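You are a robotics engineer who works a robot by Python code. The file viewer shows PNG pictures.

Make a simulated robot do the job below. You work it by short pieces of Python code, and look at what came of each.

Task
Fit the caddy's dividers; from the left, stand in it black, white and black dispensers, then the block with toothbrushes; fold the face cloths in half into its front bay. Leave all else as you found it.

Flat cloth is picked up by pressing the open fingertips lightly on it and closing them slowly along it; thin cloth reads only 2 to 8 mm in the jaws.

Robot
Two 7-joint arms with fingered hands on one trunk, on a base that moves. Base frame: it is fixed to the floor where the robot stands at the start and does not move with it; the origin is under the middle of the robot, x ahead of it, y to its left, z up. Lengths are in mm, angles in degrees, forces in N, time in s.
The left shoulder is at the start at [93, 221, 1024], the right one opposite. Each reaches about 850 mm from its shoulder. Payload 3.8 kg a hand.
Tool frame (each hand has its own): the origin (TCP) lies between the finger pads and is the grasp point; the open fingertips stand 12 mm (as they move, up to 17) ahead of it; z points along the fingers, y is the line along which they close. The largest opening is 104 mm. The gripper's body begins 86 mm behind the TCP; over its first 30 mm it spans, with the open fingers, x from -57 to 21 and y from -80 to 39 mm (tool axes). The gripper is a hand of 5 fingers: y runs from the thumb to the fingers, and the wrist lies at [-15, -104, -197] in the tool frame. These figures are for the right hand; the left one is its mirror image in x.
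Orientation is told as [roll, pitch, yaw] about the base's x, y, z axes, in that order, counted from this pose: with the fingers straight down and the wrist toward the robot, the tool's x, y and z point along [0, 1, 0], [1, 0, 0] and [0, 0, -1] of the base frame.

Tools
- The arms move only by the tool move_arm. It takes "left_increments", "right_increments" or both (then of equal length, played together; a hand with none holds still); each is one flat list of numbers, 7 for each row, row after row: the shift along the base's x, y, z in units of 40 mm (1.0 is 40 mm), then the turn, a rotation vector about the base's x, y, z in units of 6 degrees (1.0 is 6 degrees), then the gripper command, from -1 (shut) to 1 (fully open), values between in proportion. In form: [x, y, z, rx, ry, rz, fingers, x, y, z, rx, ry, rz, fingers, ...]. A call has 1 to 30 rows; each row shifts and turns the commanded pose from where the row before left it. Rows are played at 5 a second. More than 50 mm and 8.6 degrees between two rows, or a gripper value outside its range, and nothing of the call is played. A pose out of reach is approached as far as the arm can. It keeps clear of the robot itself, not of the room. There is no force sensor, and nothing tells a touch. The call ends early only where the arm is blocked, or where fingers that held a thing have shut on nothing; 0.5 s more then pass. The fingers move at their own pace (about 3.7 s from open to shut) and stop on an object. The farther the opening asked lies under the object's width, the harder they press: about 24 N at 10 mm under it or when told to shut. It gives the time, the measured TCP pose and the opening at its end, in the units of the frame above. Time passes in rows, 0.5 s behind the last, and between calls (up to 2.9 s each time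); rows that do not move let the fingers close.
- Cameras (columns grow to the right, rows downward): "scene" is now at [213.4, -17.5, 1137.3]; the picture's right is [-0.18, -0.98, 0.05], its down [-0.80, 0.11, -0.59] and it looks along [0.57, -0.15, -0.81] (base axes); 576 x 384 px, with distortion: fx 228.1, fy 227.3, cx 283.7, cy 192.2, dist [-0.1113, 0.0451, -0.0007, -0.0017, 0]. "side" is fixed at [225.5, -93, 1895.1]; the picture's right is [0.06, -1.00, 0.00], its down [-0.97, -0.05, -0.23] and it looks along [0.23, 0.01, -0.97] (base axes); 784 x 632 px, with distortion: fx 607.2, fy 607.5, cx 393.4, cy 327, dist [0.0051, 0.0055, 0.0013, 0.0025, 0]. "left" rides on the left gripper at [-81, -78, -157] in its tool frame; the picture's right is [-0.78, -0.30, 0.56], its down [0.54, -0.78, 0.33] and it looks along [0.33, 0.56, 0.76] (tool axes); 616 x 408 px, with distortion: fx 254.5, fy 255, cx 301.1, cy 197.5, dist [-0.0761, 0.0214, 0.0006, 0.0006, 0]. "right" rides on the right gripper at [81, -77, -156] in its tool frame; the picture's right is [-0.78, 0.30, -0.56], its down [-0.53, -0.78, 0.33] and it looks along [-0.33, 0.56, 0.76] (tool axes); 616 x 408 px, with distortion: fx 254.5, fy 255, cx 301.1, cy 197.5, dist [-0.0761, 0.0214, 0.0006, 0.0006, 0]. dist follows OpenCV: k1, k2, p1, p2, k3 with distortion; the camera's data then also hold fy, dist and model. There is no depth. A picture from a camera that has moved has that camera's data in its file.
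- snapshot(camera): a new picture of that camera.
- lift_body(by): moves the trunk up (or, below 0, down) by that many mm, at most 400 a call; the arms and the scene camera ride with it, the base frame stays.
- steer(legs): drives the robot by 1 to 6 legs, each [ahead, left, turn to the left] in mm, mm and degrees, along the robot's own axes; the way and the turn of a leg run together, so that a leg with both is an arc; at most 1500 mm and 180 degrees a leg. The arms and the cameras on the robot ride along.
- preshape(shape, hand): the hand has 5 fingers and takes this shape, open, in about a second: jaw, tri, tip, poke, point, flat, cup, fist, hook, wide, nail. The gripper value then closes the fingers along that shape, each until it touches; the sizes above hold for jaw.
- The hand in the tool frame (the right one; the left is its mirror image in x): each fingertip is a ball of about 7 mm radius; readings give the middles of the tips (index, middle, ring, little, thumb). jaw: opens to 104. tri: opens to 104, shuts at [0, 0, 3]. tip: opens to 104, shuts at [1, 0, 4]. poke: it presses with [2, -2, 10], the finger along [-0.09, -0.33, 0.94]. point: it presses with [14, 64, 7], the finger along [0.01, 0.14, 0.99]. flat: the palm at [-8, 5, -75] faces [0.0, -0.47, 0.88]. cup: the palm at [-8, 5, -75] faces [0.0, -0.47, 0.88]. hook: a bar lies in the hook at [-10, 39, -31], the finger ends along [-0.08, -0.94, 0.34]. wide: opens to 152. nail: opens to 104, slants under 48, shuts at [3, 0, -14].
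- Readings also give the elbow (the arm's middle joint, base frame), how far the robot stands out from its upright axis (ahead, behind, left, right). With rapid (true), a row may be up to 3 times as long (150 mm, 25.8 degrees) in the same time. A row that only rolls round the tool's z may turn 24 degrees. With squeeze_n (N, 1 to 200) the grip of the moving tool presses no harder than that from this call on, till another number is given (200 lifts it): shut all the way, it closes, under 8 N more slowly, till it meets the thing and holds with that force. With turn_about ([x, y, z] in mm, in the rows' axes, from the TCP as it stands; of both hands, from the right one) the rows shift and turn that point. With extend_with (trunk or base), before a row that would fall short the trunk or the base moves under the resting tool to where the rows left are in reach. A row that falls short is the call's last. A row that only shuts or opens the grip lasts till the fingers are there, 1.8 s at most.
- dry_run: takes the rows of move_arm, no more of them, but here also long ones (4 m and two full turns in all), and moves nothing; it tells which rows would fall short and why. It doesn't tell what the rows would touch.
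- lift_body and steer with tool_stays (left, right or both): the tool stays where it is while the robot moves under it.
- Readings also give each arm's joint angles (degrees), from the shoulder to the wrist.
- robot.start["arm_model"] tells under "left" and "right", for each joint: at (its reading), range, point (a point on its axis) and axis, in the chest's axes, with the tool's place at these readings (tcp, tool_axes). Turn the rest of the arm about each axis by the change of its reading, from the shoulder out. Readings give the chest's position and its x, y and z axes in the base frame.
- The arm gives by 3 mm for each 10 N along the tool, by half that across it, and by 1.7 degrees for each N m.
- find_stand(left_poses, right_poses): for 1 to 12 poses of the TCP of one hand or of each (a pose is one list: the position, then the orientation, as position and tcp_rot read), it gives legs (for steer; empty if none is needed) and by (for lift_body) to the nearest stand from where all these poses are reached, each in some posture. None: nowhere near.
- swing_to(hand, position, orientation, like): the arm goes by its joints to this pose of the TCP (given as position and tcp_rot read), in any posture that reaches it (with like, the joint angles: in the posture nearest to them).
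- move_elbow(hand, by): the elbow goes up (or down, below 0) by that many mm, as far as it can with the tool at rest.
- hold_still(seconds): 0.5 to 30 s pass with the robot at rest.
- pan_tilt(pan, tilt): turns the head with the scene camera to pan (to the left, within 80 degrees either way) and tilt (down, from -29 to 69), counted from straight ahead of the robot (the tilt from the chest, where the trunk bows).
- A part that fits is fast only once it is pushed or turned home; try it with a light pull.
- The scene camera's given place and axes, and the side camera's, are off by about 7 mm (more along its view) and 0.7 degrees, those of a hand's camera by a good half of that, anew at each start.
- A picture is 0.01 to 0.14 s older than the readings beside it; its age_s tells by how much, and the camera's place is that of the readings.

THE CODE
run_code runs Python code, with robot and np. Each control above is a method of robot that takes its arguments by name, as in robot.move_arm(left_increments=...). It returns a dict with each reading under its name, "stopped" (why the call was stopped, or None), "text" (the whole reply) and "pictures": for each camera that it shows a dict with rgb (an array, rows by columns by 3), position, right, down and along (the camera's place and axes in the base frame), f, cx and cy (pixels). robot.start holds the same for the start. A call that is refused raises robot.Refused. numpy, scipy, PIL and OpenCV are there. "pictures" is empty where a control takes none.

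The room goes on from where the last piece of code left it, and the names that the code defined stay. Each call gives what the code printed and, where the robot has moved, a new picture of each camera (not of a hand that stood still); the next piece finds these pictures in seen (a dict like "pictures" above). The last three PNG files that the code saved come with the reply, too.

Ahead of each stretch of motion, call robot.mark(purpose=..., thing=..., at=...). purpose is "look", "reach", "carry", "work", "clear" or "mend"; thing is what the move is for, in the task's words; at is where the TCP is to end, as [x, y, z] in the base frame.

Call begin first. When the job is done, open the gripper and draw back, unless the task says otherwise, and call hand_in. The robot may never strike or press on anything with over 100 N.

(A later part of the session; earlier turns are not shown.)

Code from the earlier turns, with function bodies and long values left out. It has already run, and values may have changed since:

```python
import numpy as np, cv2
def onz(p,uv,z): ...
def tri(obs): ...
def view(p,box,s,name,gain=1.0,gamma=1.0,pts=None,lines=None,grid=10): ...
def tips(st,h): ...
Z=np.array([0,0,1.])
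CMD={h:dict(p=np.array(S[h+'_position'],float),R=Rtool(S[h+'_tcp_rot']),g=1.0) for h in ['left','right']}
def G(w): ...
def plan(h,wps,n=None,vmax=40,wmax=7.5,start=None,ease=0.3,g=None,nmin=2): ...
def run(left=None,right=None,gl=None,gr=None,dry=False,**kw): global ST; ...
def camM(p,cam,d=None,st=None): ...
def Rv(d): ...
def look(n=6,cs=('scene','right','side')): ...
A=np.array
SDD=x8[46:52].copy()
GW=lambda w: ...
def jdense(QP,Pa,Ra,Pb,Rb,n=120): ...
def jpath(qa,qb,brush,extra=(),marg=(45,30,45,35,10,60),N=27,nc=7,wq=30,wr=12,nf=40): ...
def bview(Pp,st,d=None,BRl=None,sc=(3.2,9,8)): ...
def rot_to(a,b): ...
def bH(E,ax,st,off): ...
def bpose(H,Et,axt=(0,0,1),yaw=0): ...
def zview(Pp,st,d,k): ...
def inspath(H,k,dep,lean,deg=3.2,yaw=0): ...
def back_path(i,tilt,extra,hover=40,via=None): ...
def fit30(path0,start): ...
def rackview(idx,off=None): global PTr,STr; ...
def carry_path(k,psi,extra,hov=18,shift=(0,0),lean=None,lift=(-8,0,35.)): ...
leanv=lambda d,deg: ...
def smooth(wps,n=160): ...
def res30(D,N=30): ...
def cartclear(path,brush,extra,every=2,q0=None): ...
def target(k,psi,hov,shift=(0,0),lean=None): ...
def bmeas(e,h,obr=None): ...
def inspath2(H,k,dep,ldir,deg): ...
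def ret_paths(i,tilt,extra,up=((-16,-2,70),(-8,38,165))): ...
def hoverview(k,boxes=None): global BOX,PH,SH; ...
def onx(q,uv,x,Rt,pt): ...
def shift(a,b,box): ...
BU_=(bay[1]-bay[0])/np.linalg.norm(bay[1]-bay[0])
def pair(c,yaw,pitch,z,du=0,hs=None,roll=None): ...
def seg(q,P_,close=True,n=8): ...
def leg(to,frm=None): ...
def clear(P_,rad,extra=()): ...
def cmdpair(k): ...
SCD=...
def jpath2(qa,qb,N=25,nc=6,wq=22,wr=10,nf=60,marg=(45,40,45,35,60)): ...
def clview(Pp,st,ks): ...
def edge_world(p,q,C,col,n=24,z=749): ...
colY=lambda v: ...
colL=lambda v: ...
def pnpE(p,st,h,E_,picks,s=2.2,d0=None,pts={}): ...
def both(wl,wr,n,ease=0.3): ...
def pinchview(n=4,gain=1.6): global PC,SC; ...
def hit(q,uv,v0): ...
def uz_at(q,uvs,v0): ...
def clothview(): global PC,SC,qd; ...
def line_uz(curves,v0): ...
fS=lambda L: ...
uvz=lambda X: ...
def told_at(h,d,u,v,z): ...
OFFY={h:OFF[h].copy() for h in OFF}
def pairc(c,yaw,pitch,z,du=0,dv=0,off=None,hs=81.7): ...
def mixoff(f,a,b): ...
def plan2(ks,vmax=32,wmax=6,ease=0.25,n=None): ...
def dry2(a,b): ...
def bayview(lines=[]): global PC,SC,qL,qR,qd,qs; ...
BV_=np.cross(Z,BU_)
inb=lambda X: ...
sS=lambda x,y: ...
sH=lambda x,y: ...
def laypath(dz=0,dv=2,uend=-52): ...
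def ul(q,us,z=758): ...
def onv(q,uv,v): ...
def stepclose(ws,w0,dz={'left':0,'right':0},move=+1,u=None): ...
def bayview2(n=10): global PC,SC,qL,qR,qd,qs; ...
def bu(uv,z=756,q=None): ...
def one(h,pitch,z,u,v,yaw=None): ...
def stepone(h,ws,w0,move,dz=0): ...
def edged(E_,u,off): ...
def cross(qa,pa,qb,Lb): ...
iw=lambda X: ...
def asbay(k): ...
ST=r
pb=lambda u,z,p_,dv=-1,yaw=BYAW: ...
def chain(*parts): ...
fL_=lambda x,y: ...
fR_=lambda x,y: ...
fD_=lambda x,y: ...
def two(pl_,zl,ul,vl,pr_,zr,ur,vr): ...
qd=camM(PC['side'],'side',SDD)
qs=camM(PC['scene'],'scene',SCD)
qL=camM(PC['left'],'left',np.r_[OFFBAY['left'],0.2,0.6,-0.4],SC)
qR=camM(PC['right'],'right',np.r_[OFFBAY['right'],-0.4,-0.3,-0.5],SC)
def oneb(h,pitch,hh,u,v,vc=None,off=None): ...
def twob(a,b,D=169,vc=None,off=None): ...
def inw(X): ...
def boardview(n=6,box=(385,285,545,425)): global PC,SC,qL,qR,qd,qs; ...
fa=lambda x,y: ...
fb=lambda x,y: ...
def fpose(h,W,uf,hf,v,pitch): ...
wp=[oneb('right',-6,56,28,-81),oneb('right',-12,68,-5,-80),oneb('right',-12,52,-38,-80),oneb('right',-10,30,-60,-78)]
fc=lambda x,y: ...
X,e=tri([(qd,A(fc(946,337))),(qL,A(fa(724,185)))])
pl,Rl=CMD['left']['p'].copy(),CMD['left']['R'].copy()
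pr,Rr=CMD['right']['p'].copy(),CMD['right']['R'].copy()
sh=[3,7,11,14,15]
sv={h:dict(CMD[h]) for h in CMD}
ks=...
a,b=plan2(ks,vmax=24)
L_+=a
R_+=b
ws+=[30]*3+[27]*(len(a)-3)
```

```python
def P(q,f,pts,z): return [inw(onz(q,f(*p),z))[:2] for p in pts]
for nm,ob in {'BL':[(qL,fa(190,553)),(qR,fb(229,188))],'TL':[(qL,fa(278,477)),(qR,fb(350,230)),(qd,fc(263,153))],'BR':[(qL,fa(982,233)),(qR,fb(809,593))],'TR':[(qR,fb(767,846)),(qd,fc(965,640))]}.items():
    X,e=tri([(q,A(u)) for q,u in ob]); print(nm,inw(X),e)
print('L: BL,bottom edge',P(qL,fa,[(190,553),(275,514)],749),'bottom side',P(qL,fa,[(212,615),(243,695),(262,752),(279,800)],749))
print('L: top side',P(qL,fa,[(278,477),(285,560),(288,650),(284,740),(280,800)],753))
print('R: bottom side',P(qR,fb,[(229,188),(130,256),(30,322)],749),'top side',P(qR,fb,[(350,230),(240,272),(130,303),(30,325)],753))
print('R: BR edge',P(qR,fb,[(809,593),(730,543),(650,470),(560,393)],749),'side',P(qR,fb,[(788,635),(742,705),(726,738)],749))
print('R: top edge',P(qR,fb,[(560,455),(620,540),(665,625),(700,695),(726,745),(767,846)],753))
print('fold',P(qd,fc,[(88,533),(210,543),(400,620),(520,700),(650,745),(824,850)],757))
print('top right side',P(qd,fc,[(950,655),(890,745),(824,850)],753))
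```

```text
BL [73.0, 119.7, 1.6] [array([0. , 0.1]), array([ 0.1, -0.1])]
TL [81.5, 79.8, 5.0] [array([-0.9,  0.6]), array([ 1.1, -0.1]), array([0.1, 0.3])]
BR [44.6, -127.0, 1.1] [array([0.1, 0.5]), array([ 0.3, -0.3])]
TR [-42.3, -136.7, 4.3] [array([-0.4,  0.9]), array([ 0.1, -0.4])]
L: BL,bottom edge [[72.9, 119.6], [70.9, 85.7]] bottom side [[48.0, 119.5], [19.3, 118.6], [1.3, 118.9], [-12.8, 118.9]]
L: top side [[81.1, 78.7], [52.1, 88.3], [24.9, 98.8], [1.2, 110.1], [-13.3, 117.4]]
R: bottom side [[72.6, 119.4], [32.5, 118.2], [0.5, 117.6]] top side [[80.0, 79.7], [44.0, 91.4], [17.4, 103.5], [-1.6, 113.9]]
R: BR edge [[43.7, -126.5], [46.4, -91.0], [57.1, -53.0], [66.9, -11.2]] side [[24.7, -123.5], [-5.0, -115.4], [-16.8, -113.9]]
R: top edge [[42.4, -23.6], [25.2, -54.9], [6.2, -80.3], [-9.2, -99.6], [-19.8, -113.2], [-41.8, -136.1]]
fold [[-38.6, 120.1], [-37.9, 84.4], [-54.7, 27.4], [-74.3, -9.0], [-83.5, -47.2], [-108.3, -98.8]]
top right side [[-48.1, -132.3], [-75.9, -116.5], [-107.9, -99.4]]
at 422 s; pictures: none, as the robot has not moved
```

```python
def tpose(h,W,thumb,yaw,roll,pitch,hh):
    """pose with the thumb tip over thumb=(u,v), TCP at height hh"""
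    p,R=oneb(h,pitch,hh,0,0); s=1 if h=='left' else -1
    R=Rv([0,0,yaw])@Rv(BU_*s*(9-roll))@R
    c=inw(p+OFFY[h]+R@A([0,-(W+15)/2,2.5]))
    return (p+BU_*(thumb[0]-c[0])+BV_*(thumb[1]-c[1]),R)
kl=lambda hh:tpose('left',31,(20,111.3),-10,5,-2,hh); kr=lambda hh:tpose('right',31,(-6,-107.5),0,5,-2,hh)
for h,k in (('left',kl),('right',kr)):
    p,R=k(13.6); s=1 if h=='left' else -1
    print(h,[inw(p+OFFY[h]+R@A(t)) for t in ([-6*s,23,4],[11*s,23.5,4.2],[27*s,24,0],[0,-23,2.3])])
a,b=chain(([{'left':kl(24),'right':kr(24)}],dict(n=3,ease=0.01)),([{'left':kl(14),'right':kr(14)}],dict(n=3,ease=0.3)))
robot.mark(purpose='mend',thing='white face cloth',at=list(np.round(b[-1][0])))
r=run(left=a,right=b,gl=[G(31)]*len(a),gr=[GW(31)]*len(a))
for h in ('left','right'): print(h,[inw(t) for t in tips(ST,h)+OFFY[h]])
PC=look(5,('left','right')); 
view(PC['left'],(250,170,400,330),6,'a.png',gain=1.7,gamma=0.9,grid=20); view(PC['right'],(220,170,370,330),6,'b.png',gain=1.7,gamma=0.9,grid=20)
```

```text
left [[64.2, 97.2, 10.9], [67.8, 113.8, 9.3], [71.0, 129.7, 12.1], [20.0, 111.3, 10.5]]
right [[39.9, -100.8, 11.1], [40.7, -117.7, 9.3], [41.3, -134.0, 12.0], [-6.0, -107.5, 10.4]]
t 424.0 stopped None base [-161.8, -396.6, -4.0] chest [-112.5, -399.2, 1037.5]
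left [492.6, -76.9, 776.5] [-5.2, -2.0, -12.4] w 29.1 err [-0.4  1.3  2. ] q [95.9, 70.7, -85.6, 89.7, 83.1, -44.7, 13.4] elb [79.1, 77.0, 1005.0]
right [456.2, -288.1, 770.0] [5.2, -2.2, -1.6] w 31.5 err [0.2 0.6 1.7] q [97.8, 0.8, -89.9, 73.8, 44.1, -72.2, 79.7] elb [202.0, -615.1, 979.9]
left [[63.2, 98.0, 13.3], [65.8, 115.4, 11.9], [70.3, 132.1, 14.2], [73.6, 146.7, 24.9], [19.1, 112.7, 12.4]]
right [[39.3, -99.7, 13.0], [40.5, -117.3, 11.4], [40.2, -133.6, 14.0], [42.6, -149.3, 23.9], [-6.6, -106.9, 11.9]]
at 424 s; pictures: scene, right, left, side, a.png, b.png
```

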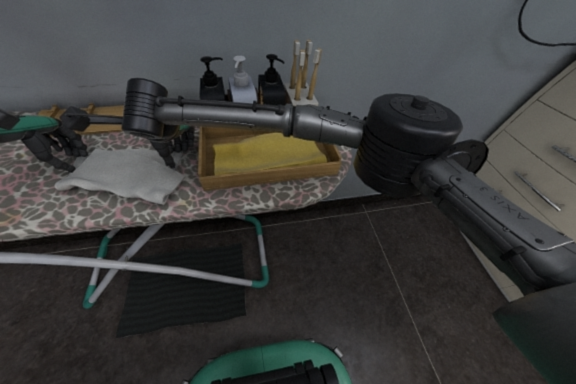

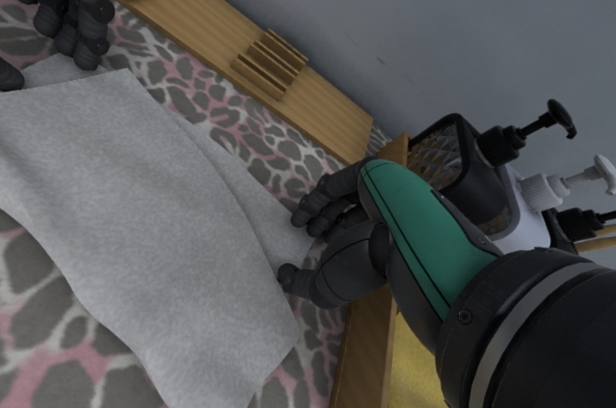

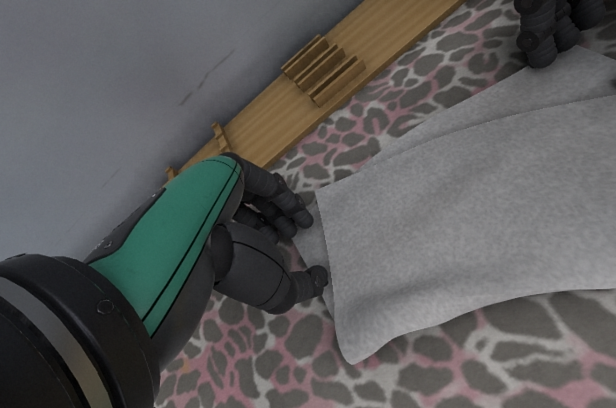

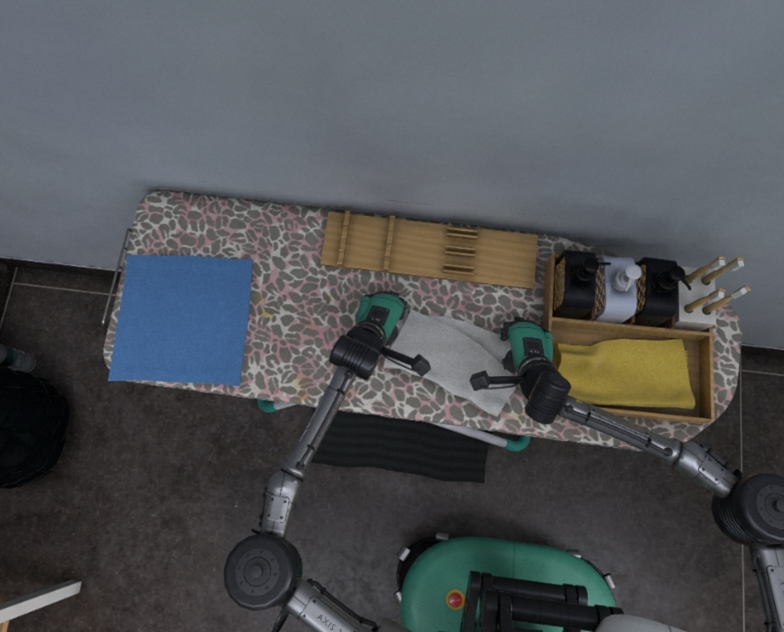

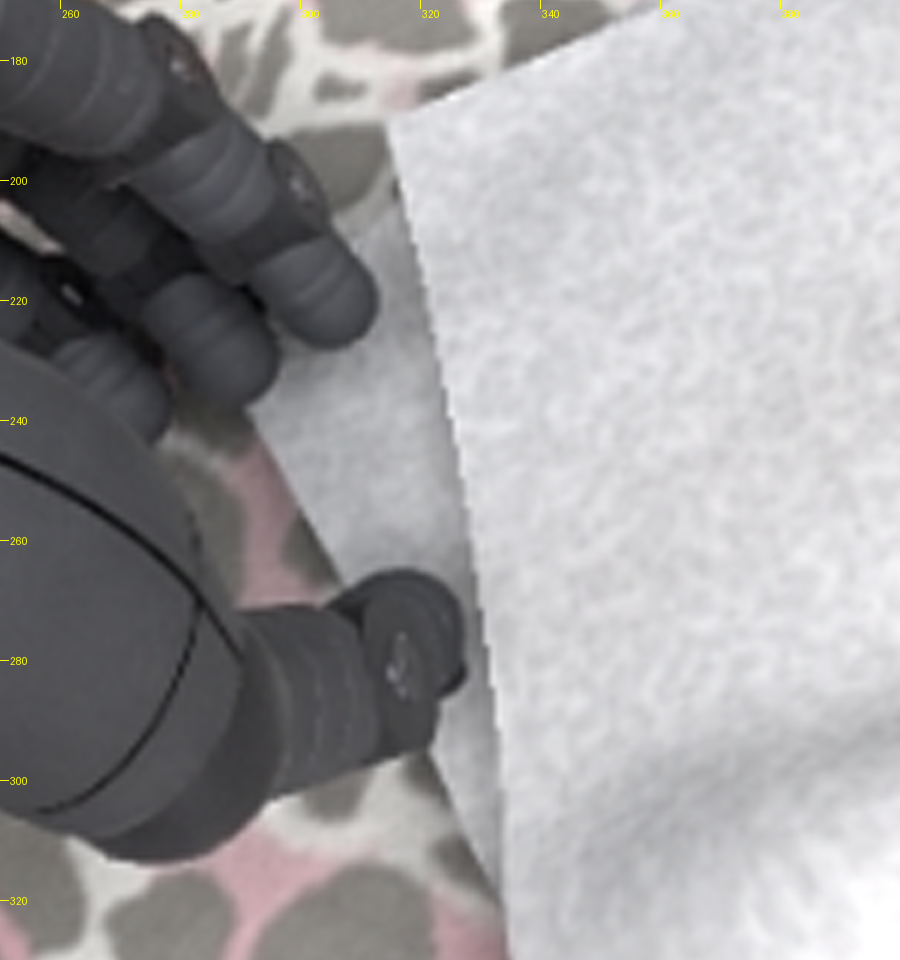

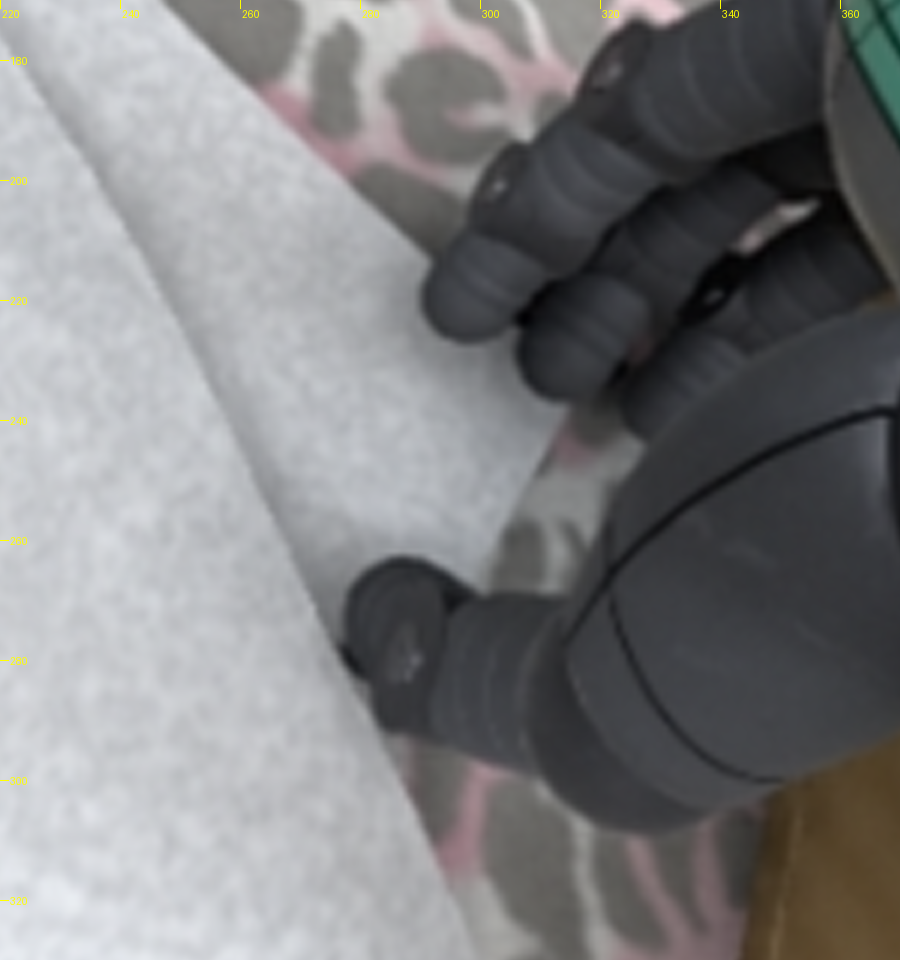

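```python
def closeon(w0,move,dz=0,hs=('left','right'),step=5.0,tail=3):
    """shut from opening w0; move=+1 fingers stand still, -1 thumb stands still, 0 both move"""
    ws=list(np.arange(w0-step,12.9,-step)); full=ws+[ws[-1]-step,max(ws[-1]-2*step,2)]+[2]*tail; cmd=ws+[0]*(2+tail); o={}
    for h in hs:
        y=CMD[h]['R'][:,1].copy(); y[2]=0; y/=np.linalg.norm(y); d=dz[h] if isinstance(dz,dict) else dz
        o[h]=[(CMD[h]['p']+move*y*(w0-w)/2+d*Z,CMD[h]['R'].copy()) for w in full]; o['g'+h[0]]=[(G if h=='left' else GW)(w) for w in cmd]
    return run(**o)
robot.mark(purpose='mend',thing='white face cloth',at=list(np.round(CMD['right']['p']-BU_*14)))
r=closeon(31,-1,-0.7)
for h in ('left','right'): print(h,[inw(t) for t in tips(ST,h)+OFFY[h]])
PC=look(5,('left','right')); 
view(PC['left'],(250,170,400,330),6,'a.png',gain=1.7,gamma=0.9,grid=20); view(PC['right'],(220,170,370,330),6,'b.png',gain=1.7,gamma=0.9,grid=20)
```

```text
t 426.0 stopped None base [-161.8, -396.6, -4.0] chest [-112.4, -399.3, 1037.4]
left [479.2, -74.5, 776.6] [-5.2, -2.1, -12.3] w 9.6 err [0.3 0.6 2.8] q [95.4, 73.5, -85.5, 93.1, 82.4, -44.4, 14.5] elb [66.0, 83.1, 1005.8]
right [441.6, -288.6, 769.3] [5.2, -2.3, -1.6] w 8.8 err [ 0.1 -0.3  1.7] q [97.5, 2.1, -90.0, 77.9, 43.1, -74.0, 81.9] elb [200.7, -621.0, 977.9]
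left [[38.9, 102.3, 13.0], [42.5, 118.8, 11.2], [41.1, 135.7, 13.7], [45.4, 150.8, 24.0], [24.6, 110.1, 15.8]]
right [[14.8, -101.5, 11.8], [12.8, -118.3, 11.0], [9.3, -134.2, 12.5], [12.0, -151.1, 23.5], [-1.6, -105.2, 14.9]]
at 426 s; pictures: scene, right, left, side, a.png, b.png
```

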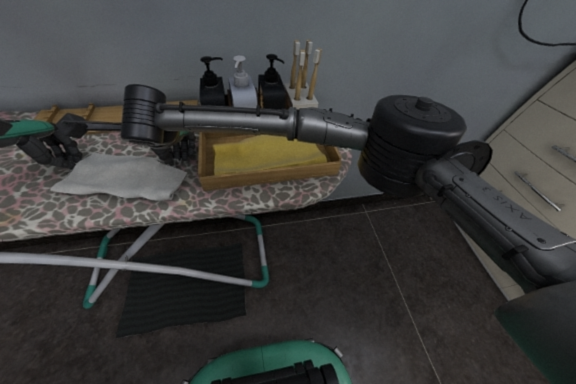

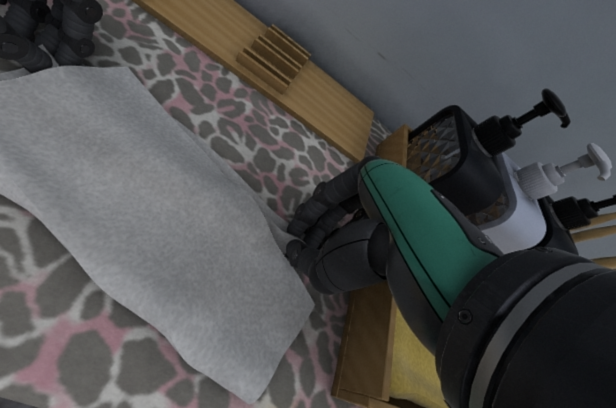

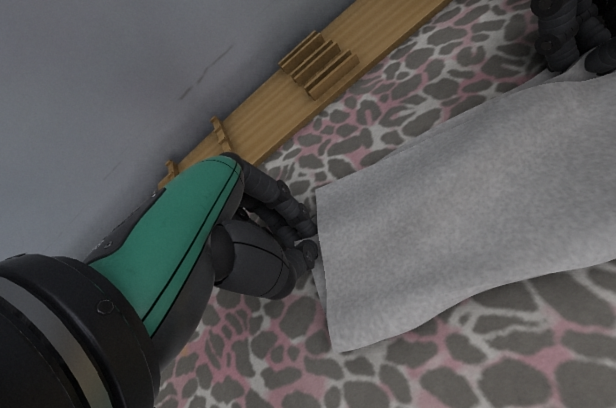

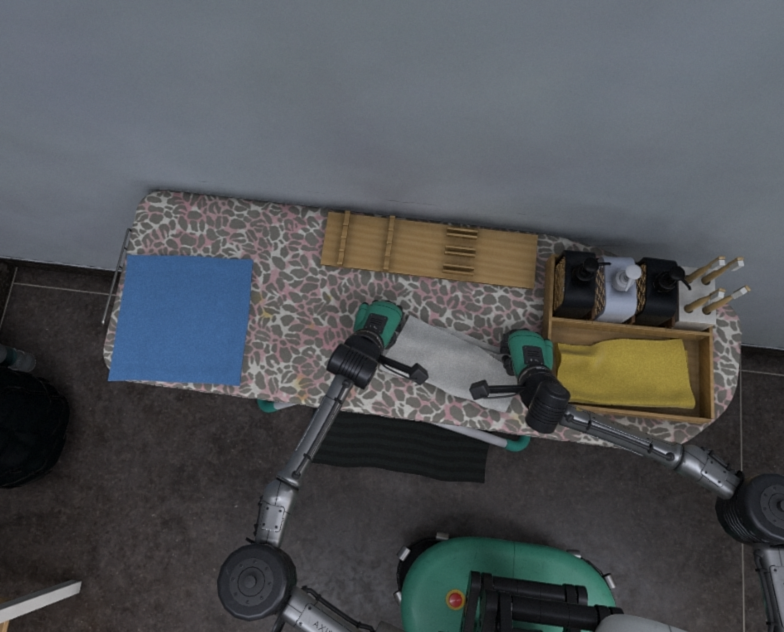

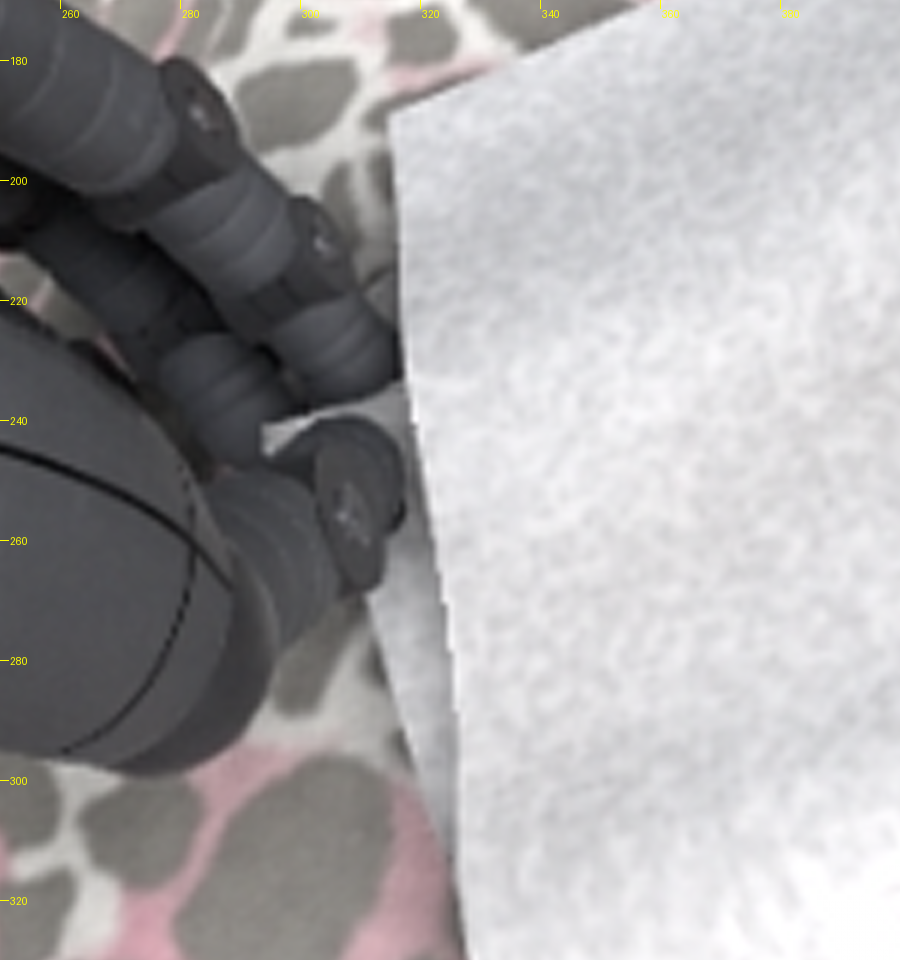

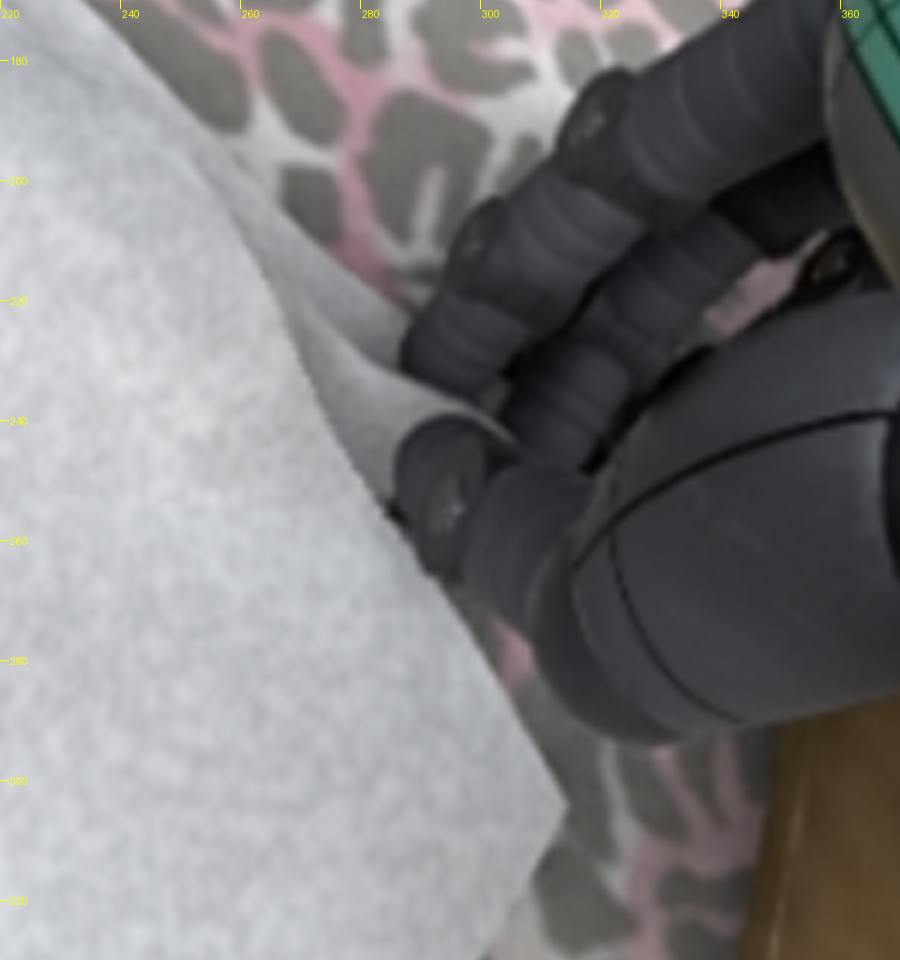

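```python
def hp(h,u,v,hh,pitch=-2,roll=3,yaw=0,off=None):
    p,R=oneb(h,pitch,hh,u,v,off=off); s=1 if h=='left' else -1
    return (p,Rv([0,0,yaw])@Rv(BU_*s*(9-roll))@R)
def hp2(ul,ur,vc,D,hh,pitch=-2,roll=3,yl=0):
    s=np.sqrt(D*D-(ul-ur)**2)/2
    return {'left':hp('left',ul,vc+s,hh,pitch,roll,yl),'right':hp('right',ur,vc-s,hh,pitch,roll)}
for h in ('left','right'): print(inw(CMD[h]['p']+OFFY[h]))
ks=[hp2(24,-2,1,220,45,-3,5,-8),hp2(-12,-32,8,221,105,-6,4,-4),hp2(-62,-72,18,222,170,-8,3,-1),hp2(-100,-100,28,223,238,-8,3)]
L_,R_=plan2(ks,vmax=26)
kk=[hp2(-60,-60,30,224,190,-8),hp2(20,20,30,224,110,-8),hp2(100,100,30,224,20,-4)]
a,b=chain((ks,dict(vmax=90,wmax=20)),(kk,dict(vmax=60,wmax=20)))
run(left=a,right=b,gl=[-1]*len(a),gr=[-1]*len(a),dry=True); print(len(L_))
```

```text
[28.3, 110.1, 13.3]
[2.4, -107.6, 13.3]
every row is in reach
left fingertips at the last pose, as now bent (base frame): [[564.0, -52.0, 779.0], [565.0, -35.0, 778.0], [562.0, -18.0, 781.0], [564.0, -3.0, 792.0], [548.0, -46.0, 782.0]]
right fingertips at the last pose, as now bent (base frame): [[553.0, -261.0, 772.0], [550.0, -278.0, 772.0], [547.0, -294.0, 774.0], [547.0, -309.0, 785.0], [536.0, -265.0, 775.0]]
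15
at 426 s; pictures: scene, side
```

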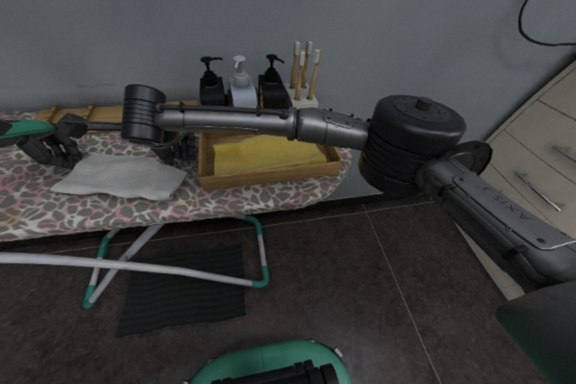

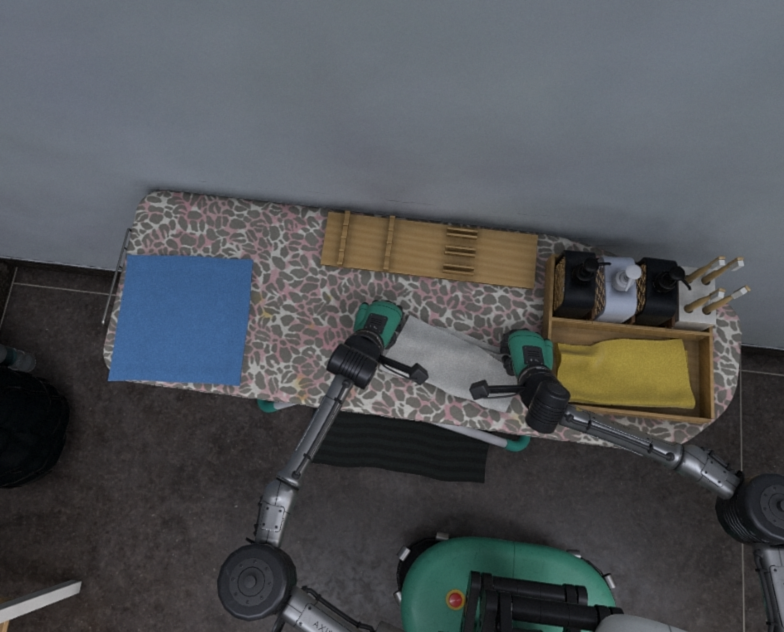

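```python
robot.mark(purpose='mend',thing='white face cloth',at=list(np.round(R_[-1][0])))
r=run(left=L_,right=R_,gl=[-1]*len(L_),gr=[-1]*len(L_))
PC=look(4,('left','right','scene','side')); SC=ST; qd=camM(PC['side'],'side',SDD); qs=camM(PC['scene'],'scene',SCD)
view(qs,(0,20,220,240),4.5,'c.png',gain=1.4,gamma=0.8,grid=20)
```

```text
t 429.6 stopped None base [-161.8, -396.6, -4.0] chest [-111.4, -398.9, 1035.9]
left [352.2, -39.3, 999.5] [-3.2, -7.7, -3.1] w 5.9 err [0.3 1.  1. ] q [113.2, 96.3, -67.7, 118.9, 87.6, -73.2, 25.8] elb [-47.0, 111.9, 1035.0]
right [339.8, -259.4, 993.3] [3.2, -8.2, -0.8] w 4.2 err [-0.4  0.6  1. ] q [121.2, -1.2, -77.6, 92.3, 59.0, -97.8, 86.5] elb [194.9, -604.8, 1101.8]
at 432 s; pictures: scene, right, left, side, c.png
```

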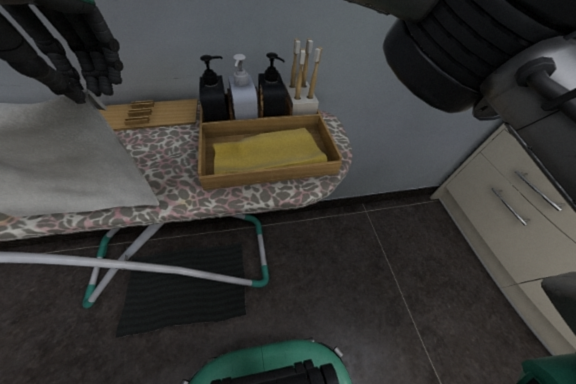

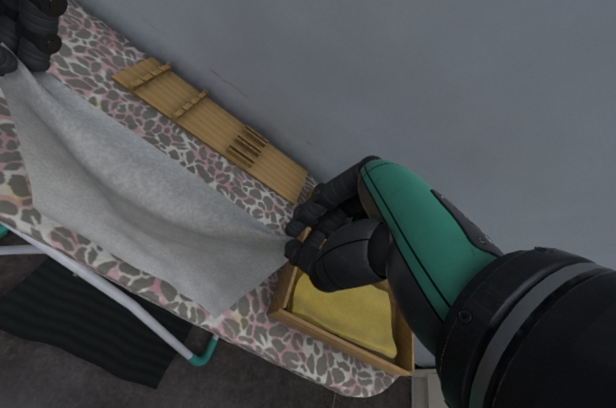

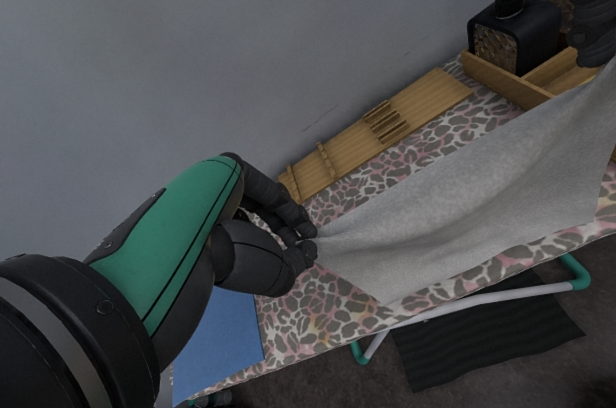

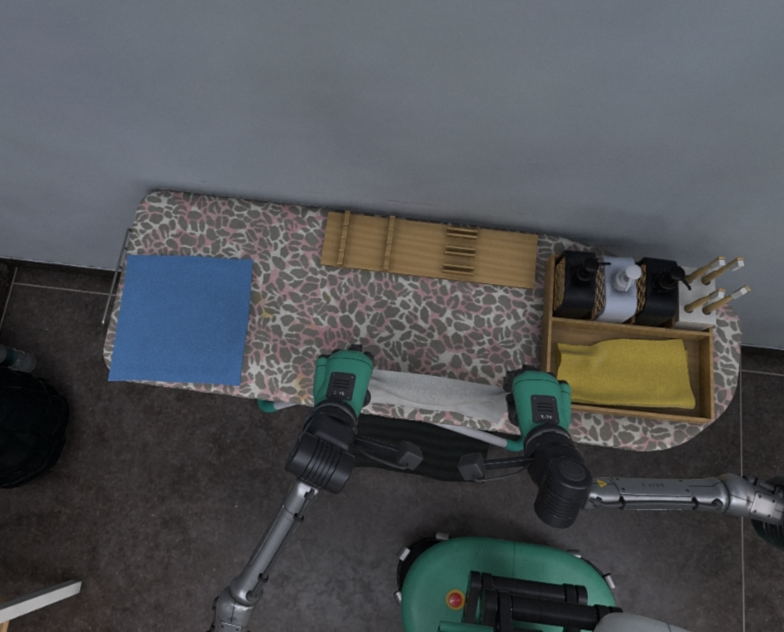

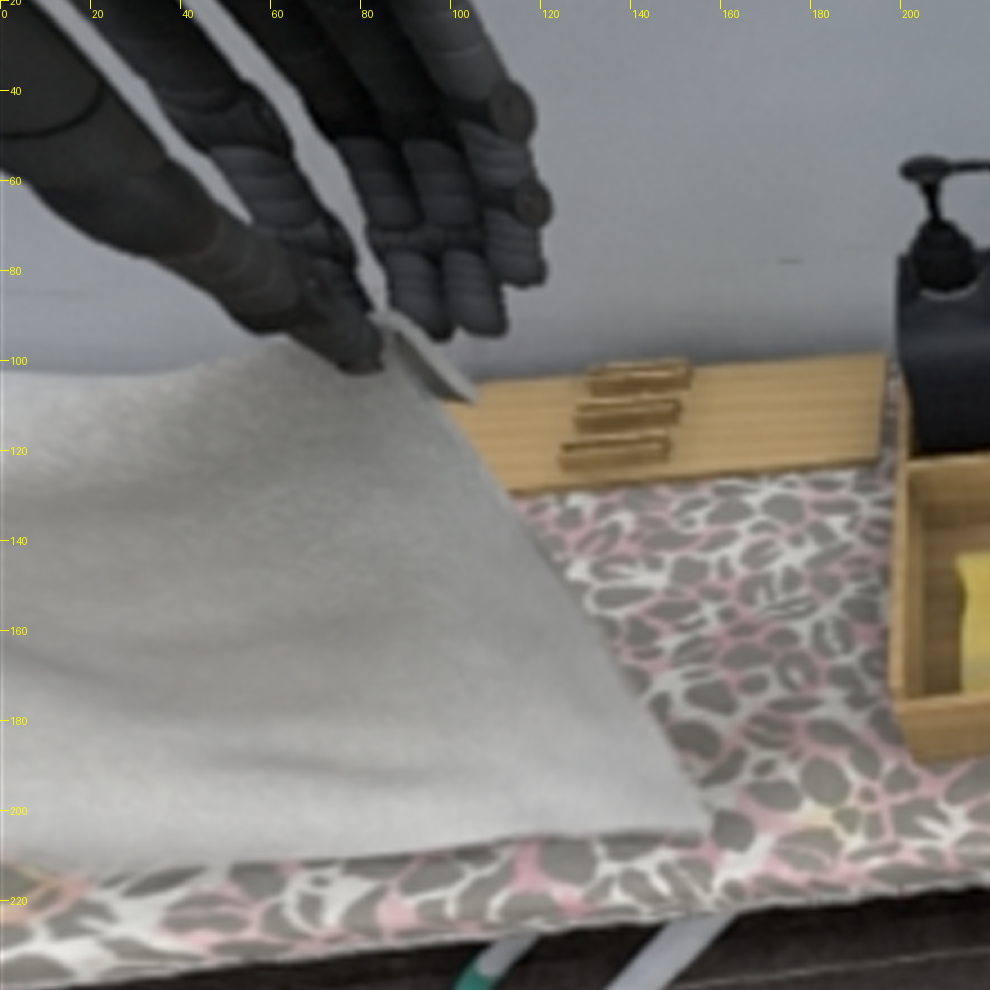

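```python
qL=camM(PC['left'],'left',np.r_[OFFY['left'],0.2,0.6,-0.4],SC); qR=camM(PC['right'],'right',np.r_[OFFY['right'],-0.4,-0.3,-0.5],SC)
for nm,ob in {'hemR':[(qs,(157.5,204.5)),(qR,(216,318)),(qL,(594,222))],'hemL':[(qL,(386,306)),(qR,(33,203))]}.items():
    X,e=tri([(q,A(u)) for q,u in ob]); print(nm,inw(X),e)
print('board front',[inw(onz(qd,uv,745)) for uv in [(380,414),(480,426),(540,434)]],'rack front',[inw(onz(qd,uv,748)) for uv in [(380,273),(480,283),(530,288)]])
view(qL,(250,40,616,340),3,'a.png',gain=1.7,gamma=0.9,grid=20); view(qR,(0,40,366,340),3,'b.png',gain=1.7,gamma=0.9,grid=20)
```

```text
hemR [-124.4, -98.2, 23.9] [array([ 0.2, -0.1]), array([-2.2,  1.9]), array([-1.2, -2.9])]
hemL [-116.8, 139.3, 65.8] [array([-1. , -4.5]), array([-5.7,  3.1])]
board front [[-126.2, 117.8, -2.0], [-129.2, -70.7, -2.0], [-132.5, -182.7, -2.0]] rack front [[149.6, 147.2, 1.0], [148.8, -51.3, 1.0], [148.5, -149.7, 1.0]]
at 432 s; pictures: a.png, b.png
```

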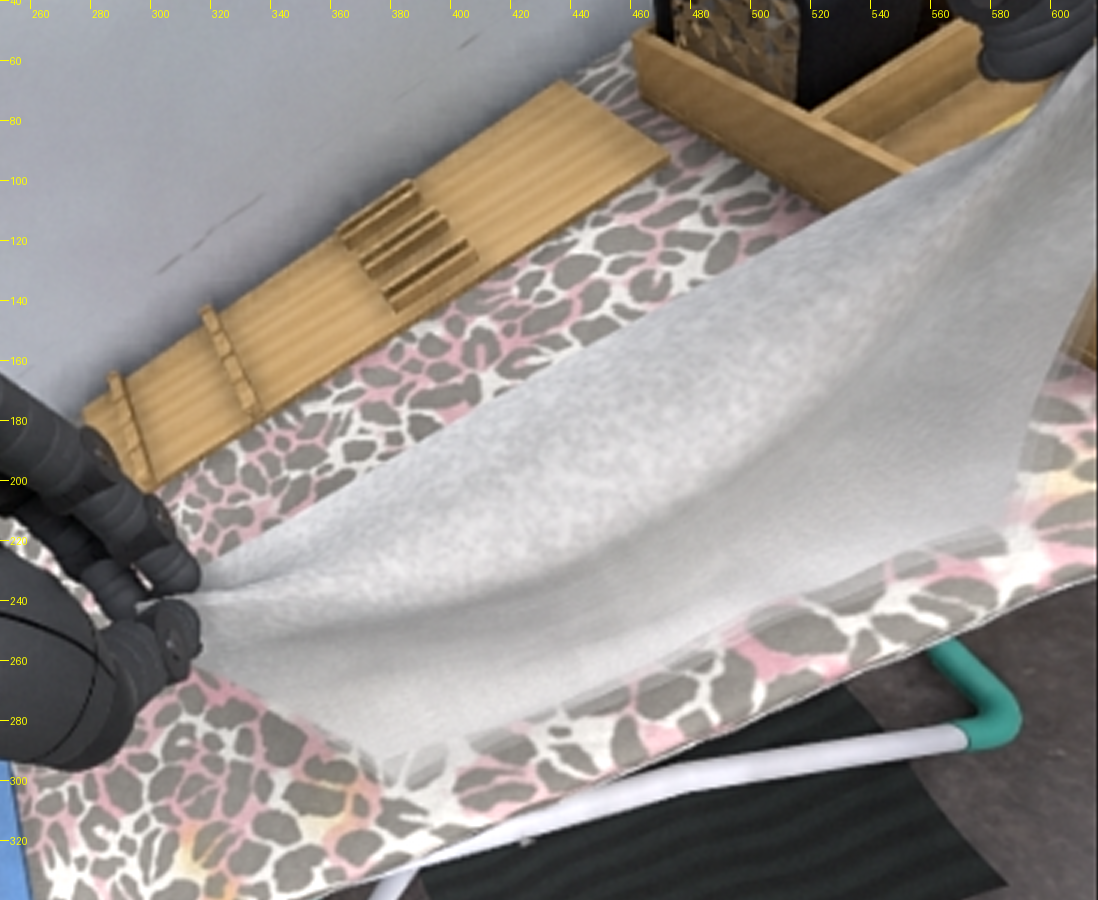

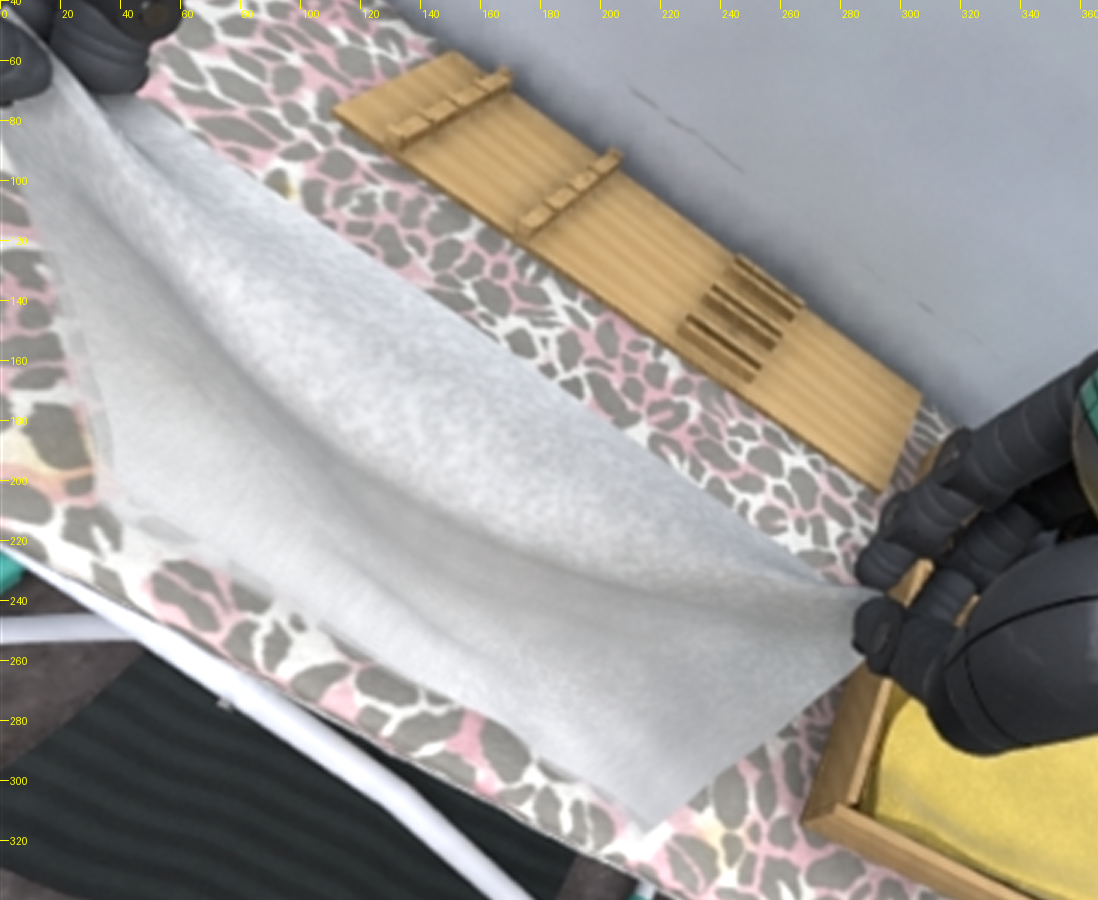

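```python
ks=[hp2(-106,-106,29,224,226,-6),hp2(-88,-88,30,224,204,-4),hp2(-42,-42,30,225,163,-3),hp2(22,22,30,225,103,-3),hp2(74,74,30,226,50,-3),hp2(99,99,30,226,19,-2,4)]
L_,R_=plan2(ks,vmax=22,ease=0.2); print(len(L_))
robot.mark(purpose='mend',thing='white face cloth',at=list(np.round(R_[-1][0])))
r=run(left=L_,right=R_,gl=[-1]*len(L_),gr=[-1]*len(L_))
boardview(6,box=(350,265,545,435))
for h in ('left','right'): print(h,[inw(t) for t in tips(ST,h)+OFFY[h]])
```

```text
19
t 436.1 stopped None base [-161.8, -396.6, -4.0] chest [-111.2, -398.8, 1035.1]
left [550.6, -44.4, 780.8] [-4.0, -2.2, -2.7] w 5.9 err [-0.3  0.7  1.3] q [97.4, 61.9, -84.6, 74.4, 79.3, -46.9, 17.7] elb [118.1, 51.9, 999.1]
right [539.0, -267.4, 774.3] [4.3, -2.4, -1.4] w 3.9 err [-0.   0.4  1. ] q [100.6, -18.6, -90.6, 33.0, 54.3, -59.0, 60.8] elb [186.1, -518.0, 992.9]
left [[110.0, 138.0, 17.0], [111.0, 154.2, 15.6], [104.0, 169.6, 18.1], [105.4, 185.8, 28.9], [95.8, 143.1, 20.1]]
right [[110.7, -75.0, 16.1], [107.2, -94.6, 16.5], [103.1, -110.0, 18.7], [106.1, -125.3, 29.2], [94.9, -80.5, 18.7]]
at 436 s; pictures: scene, right, left, side, c.png, a.png, b.png
```

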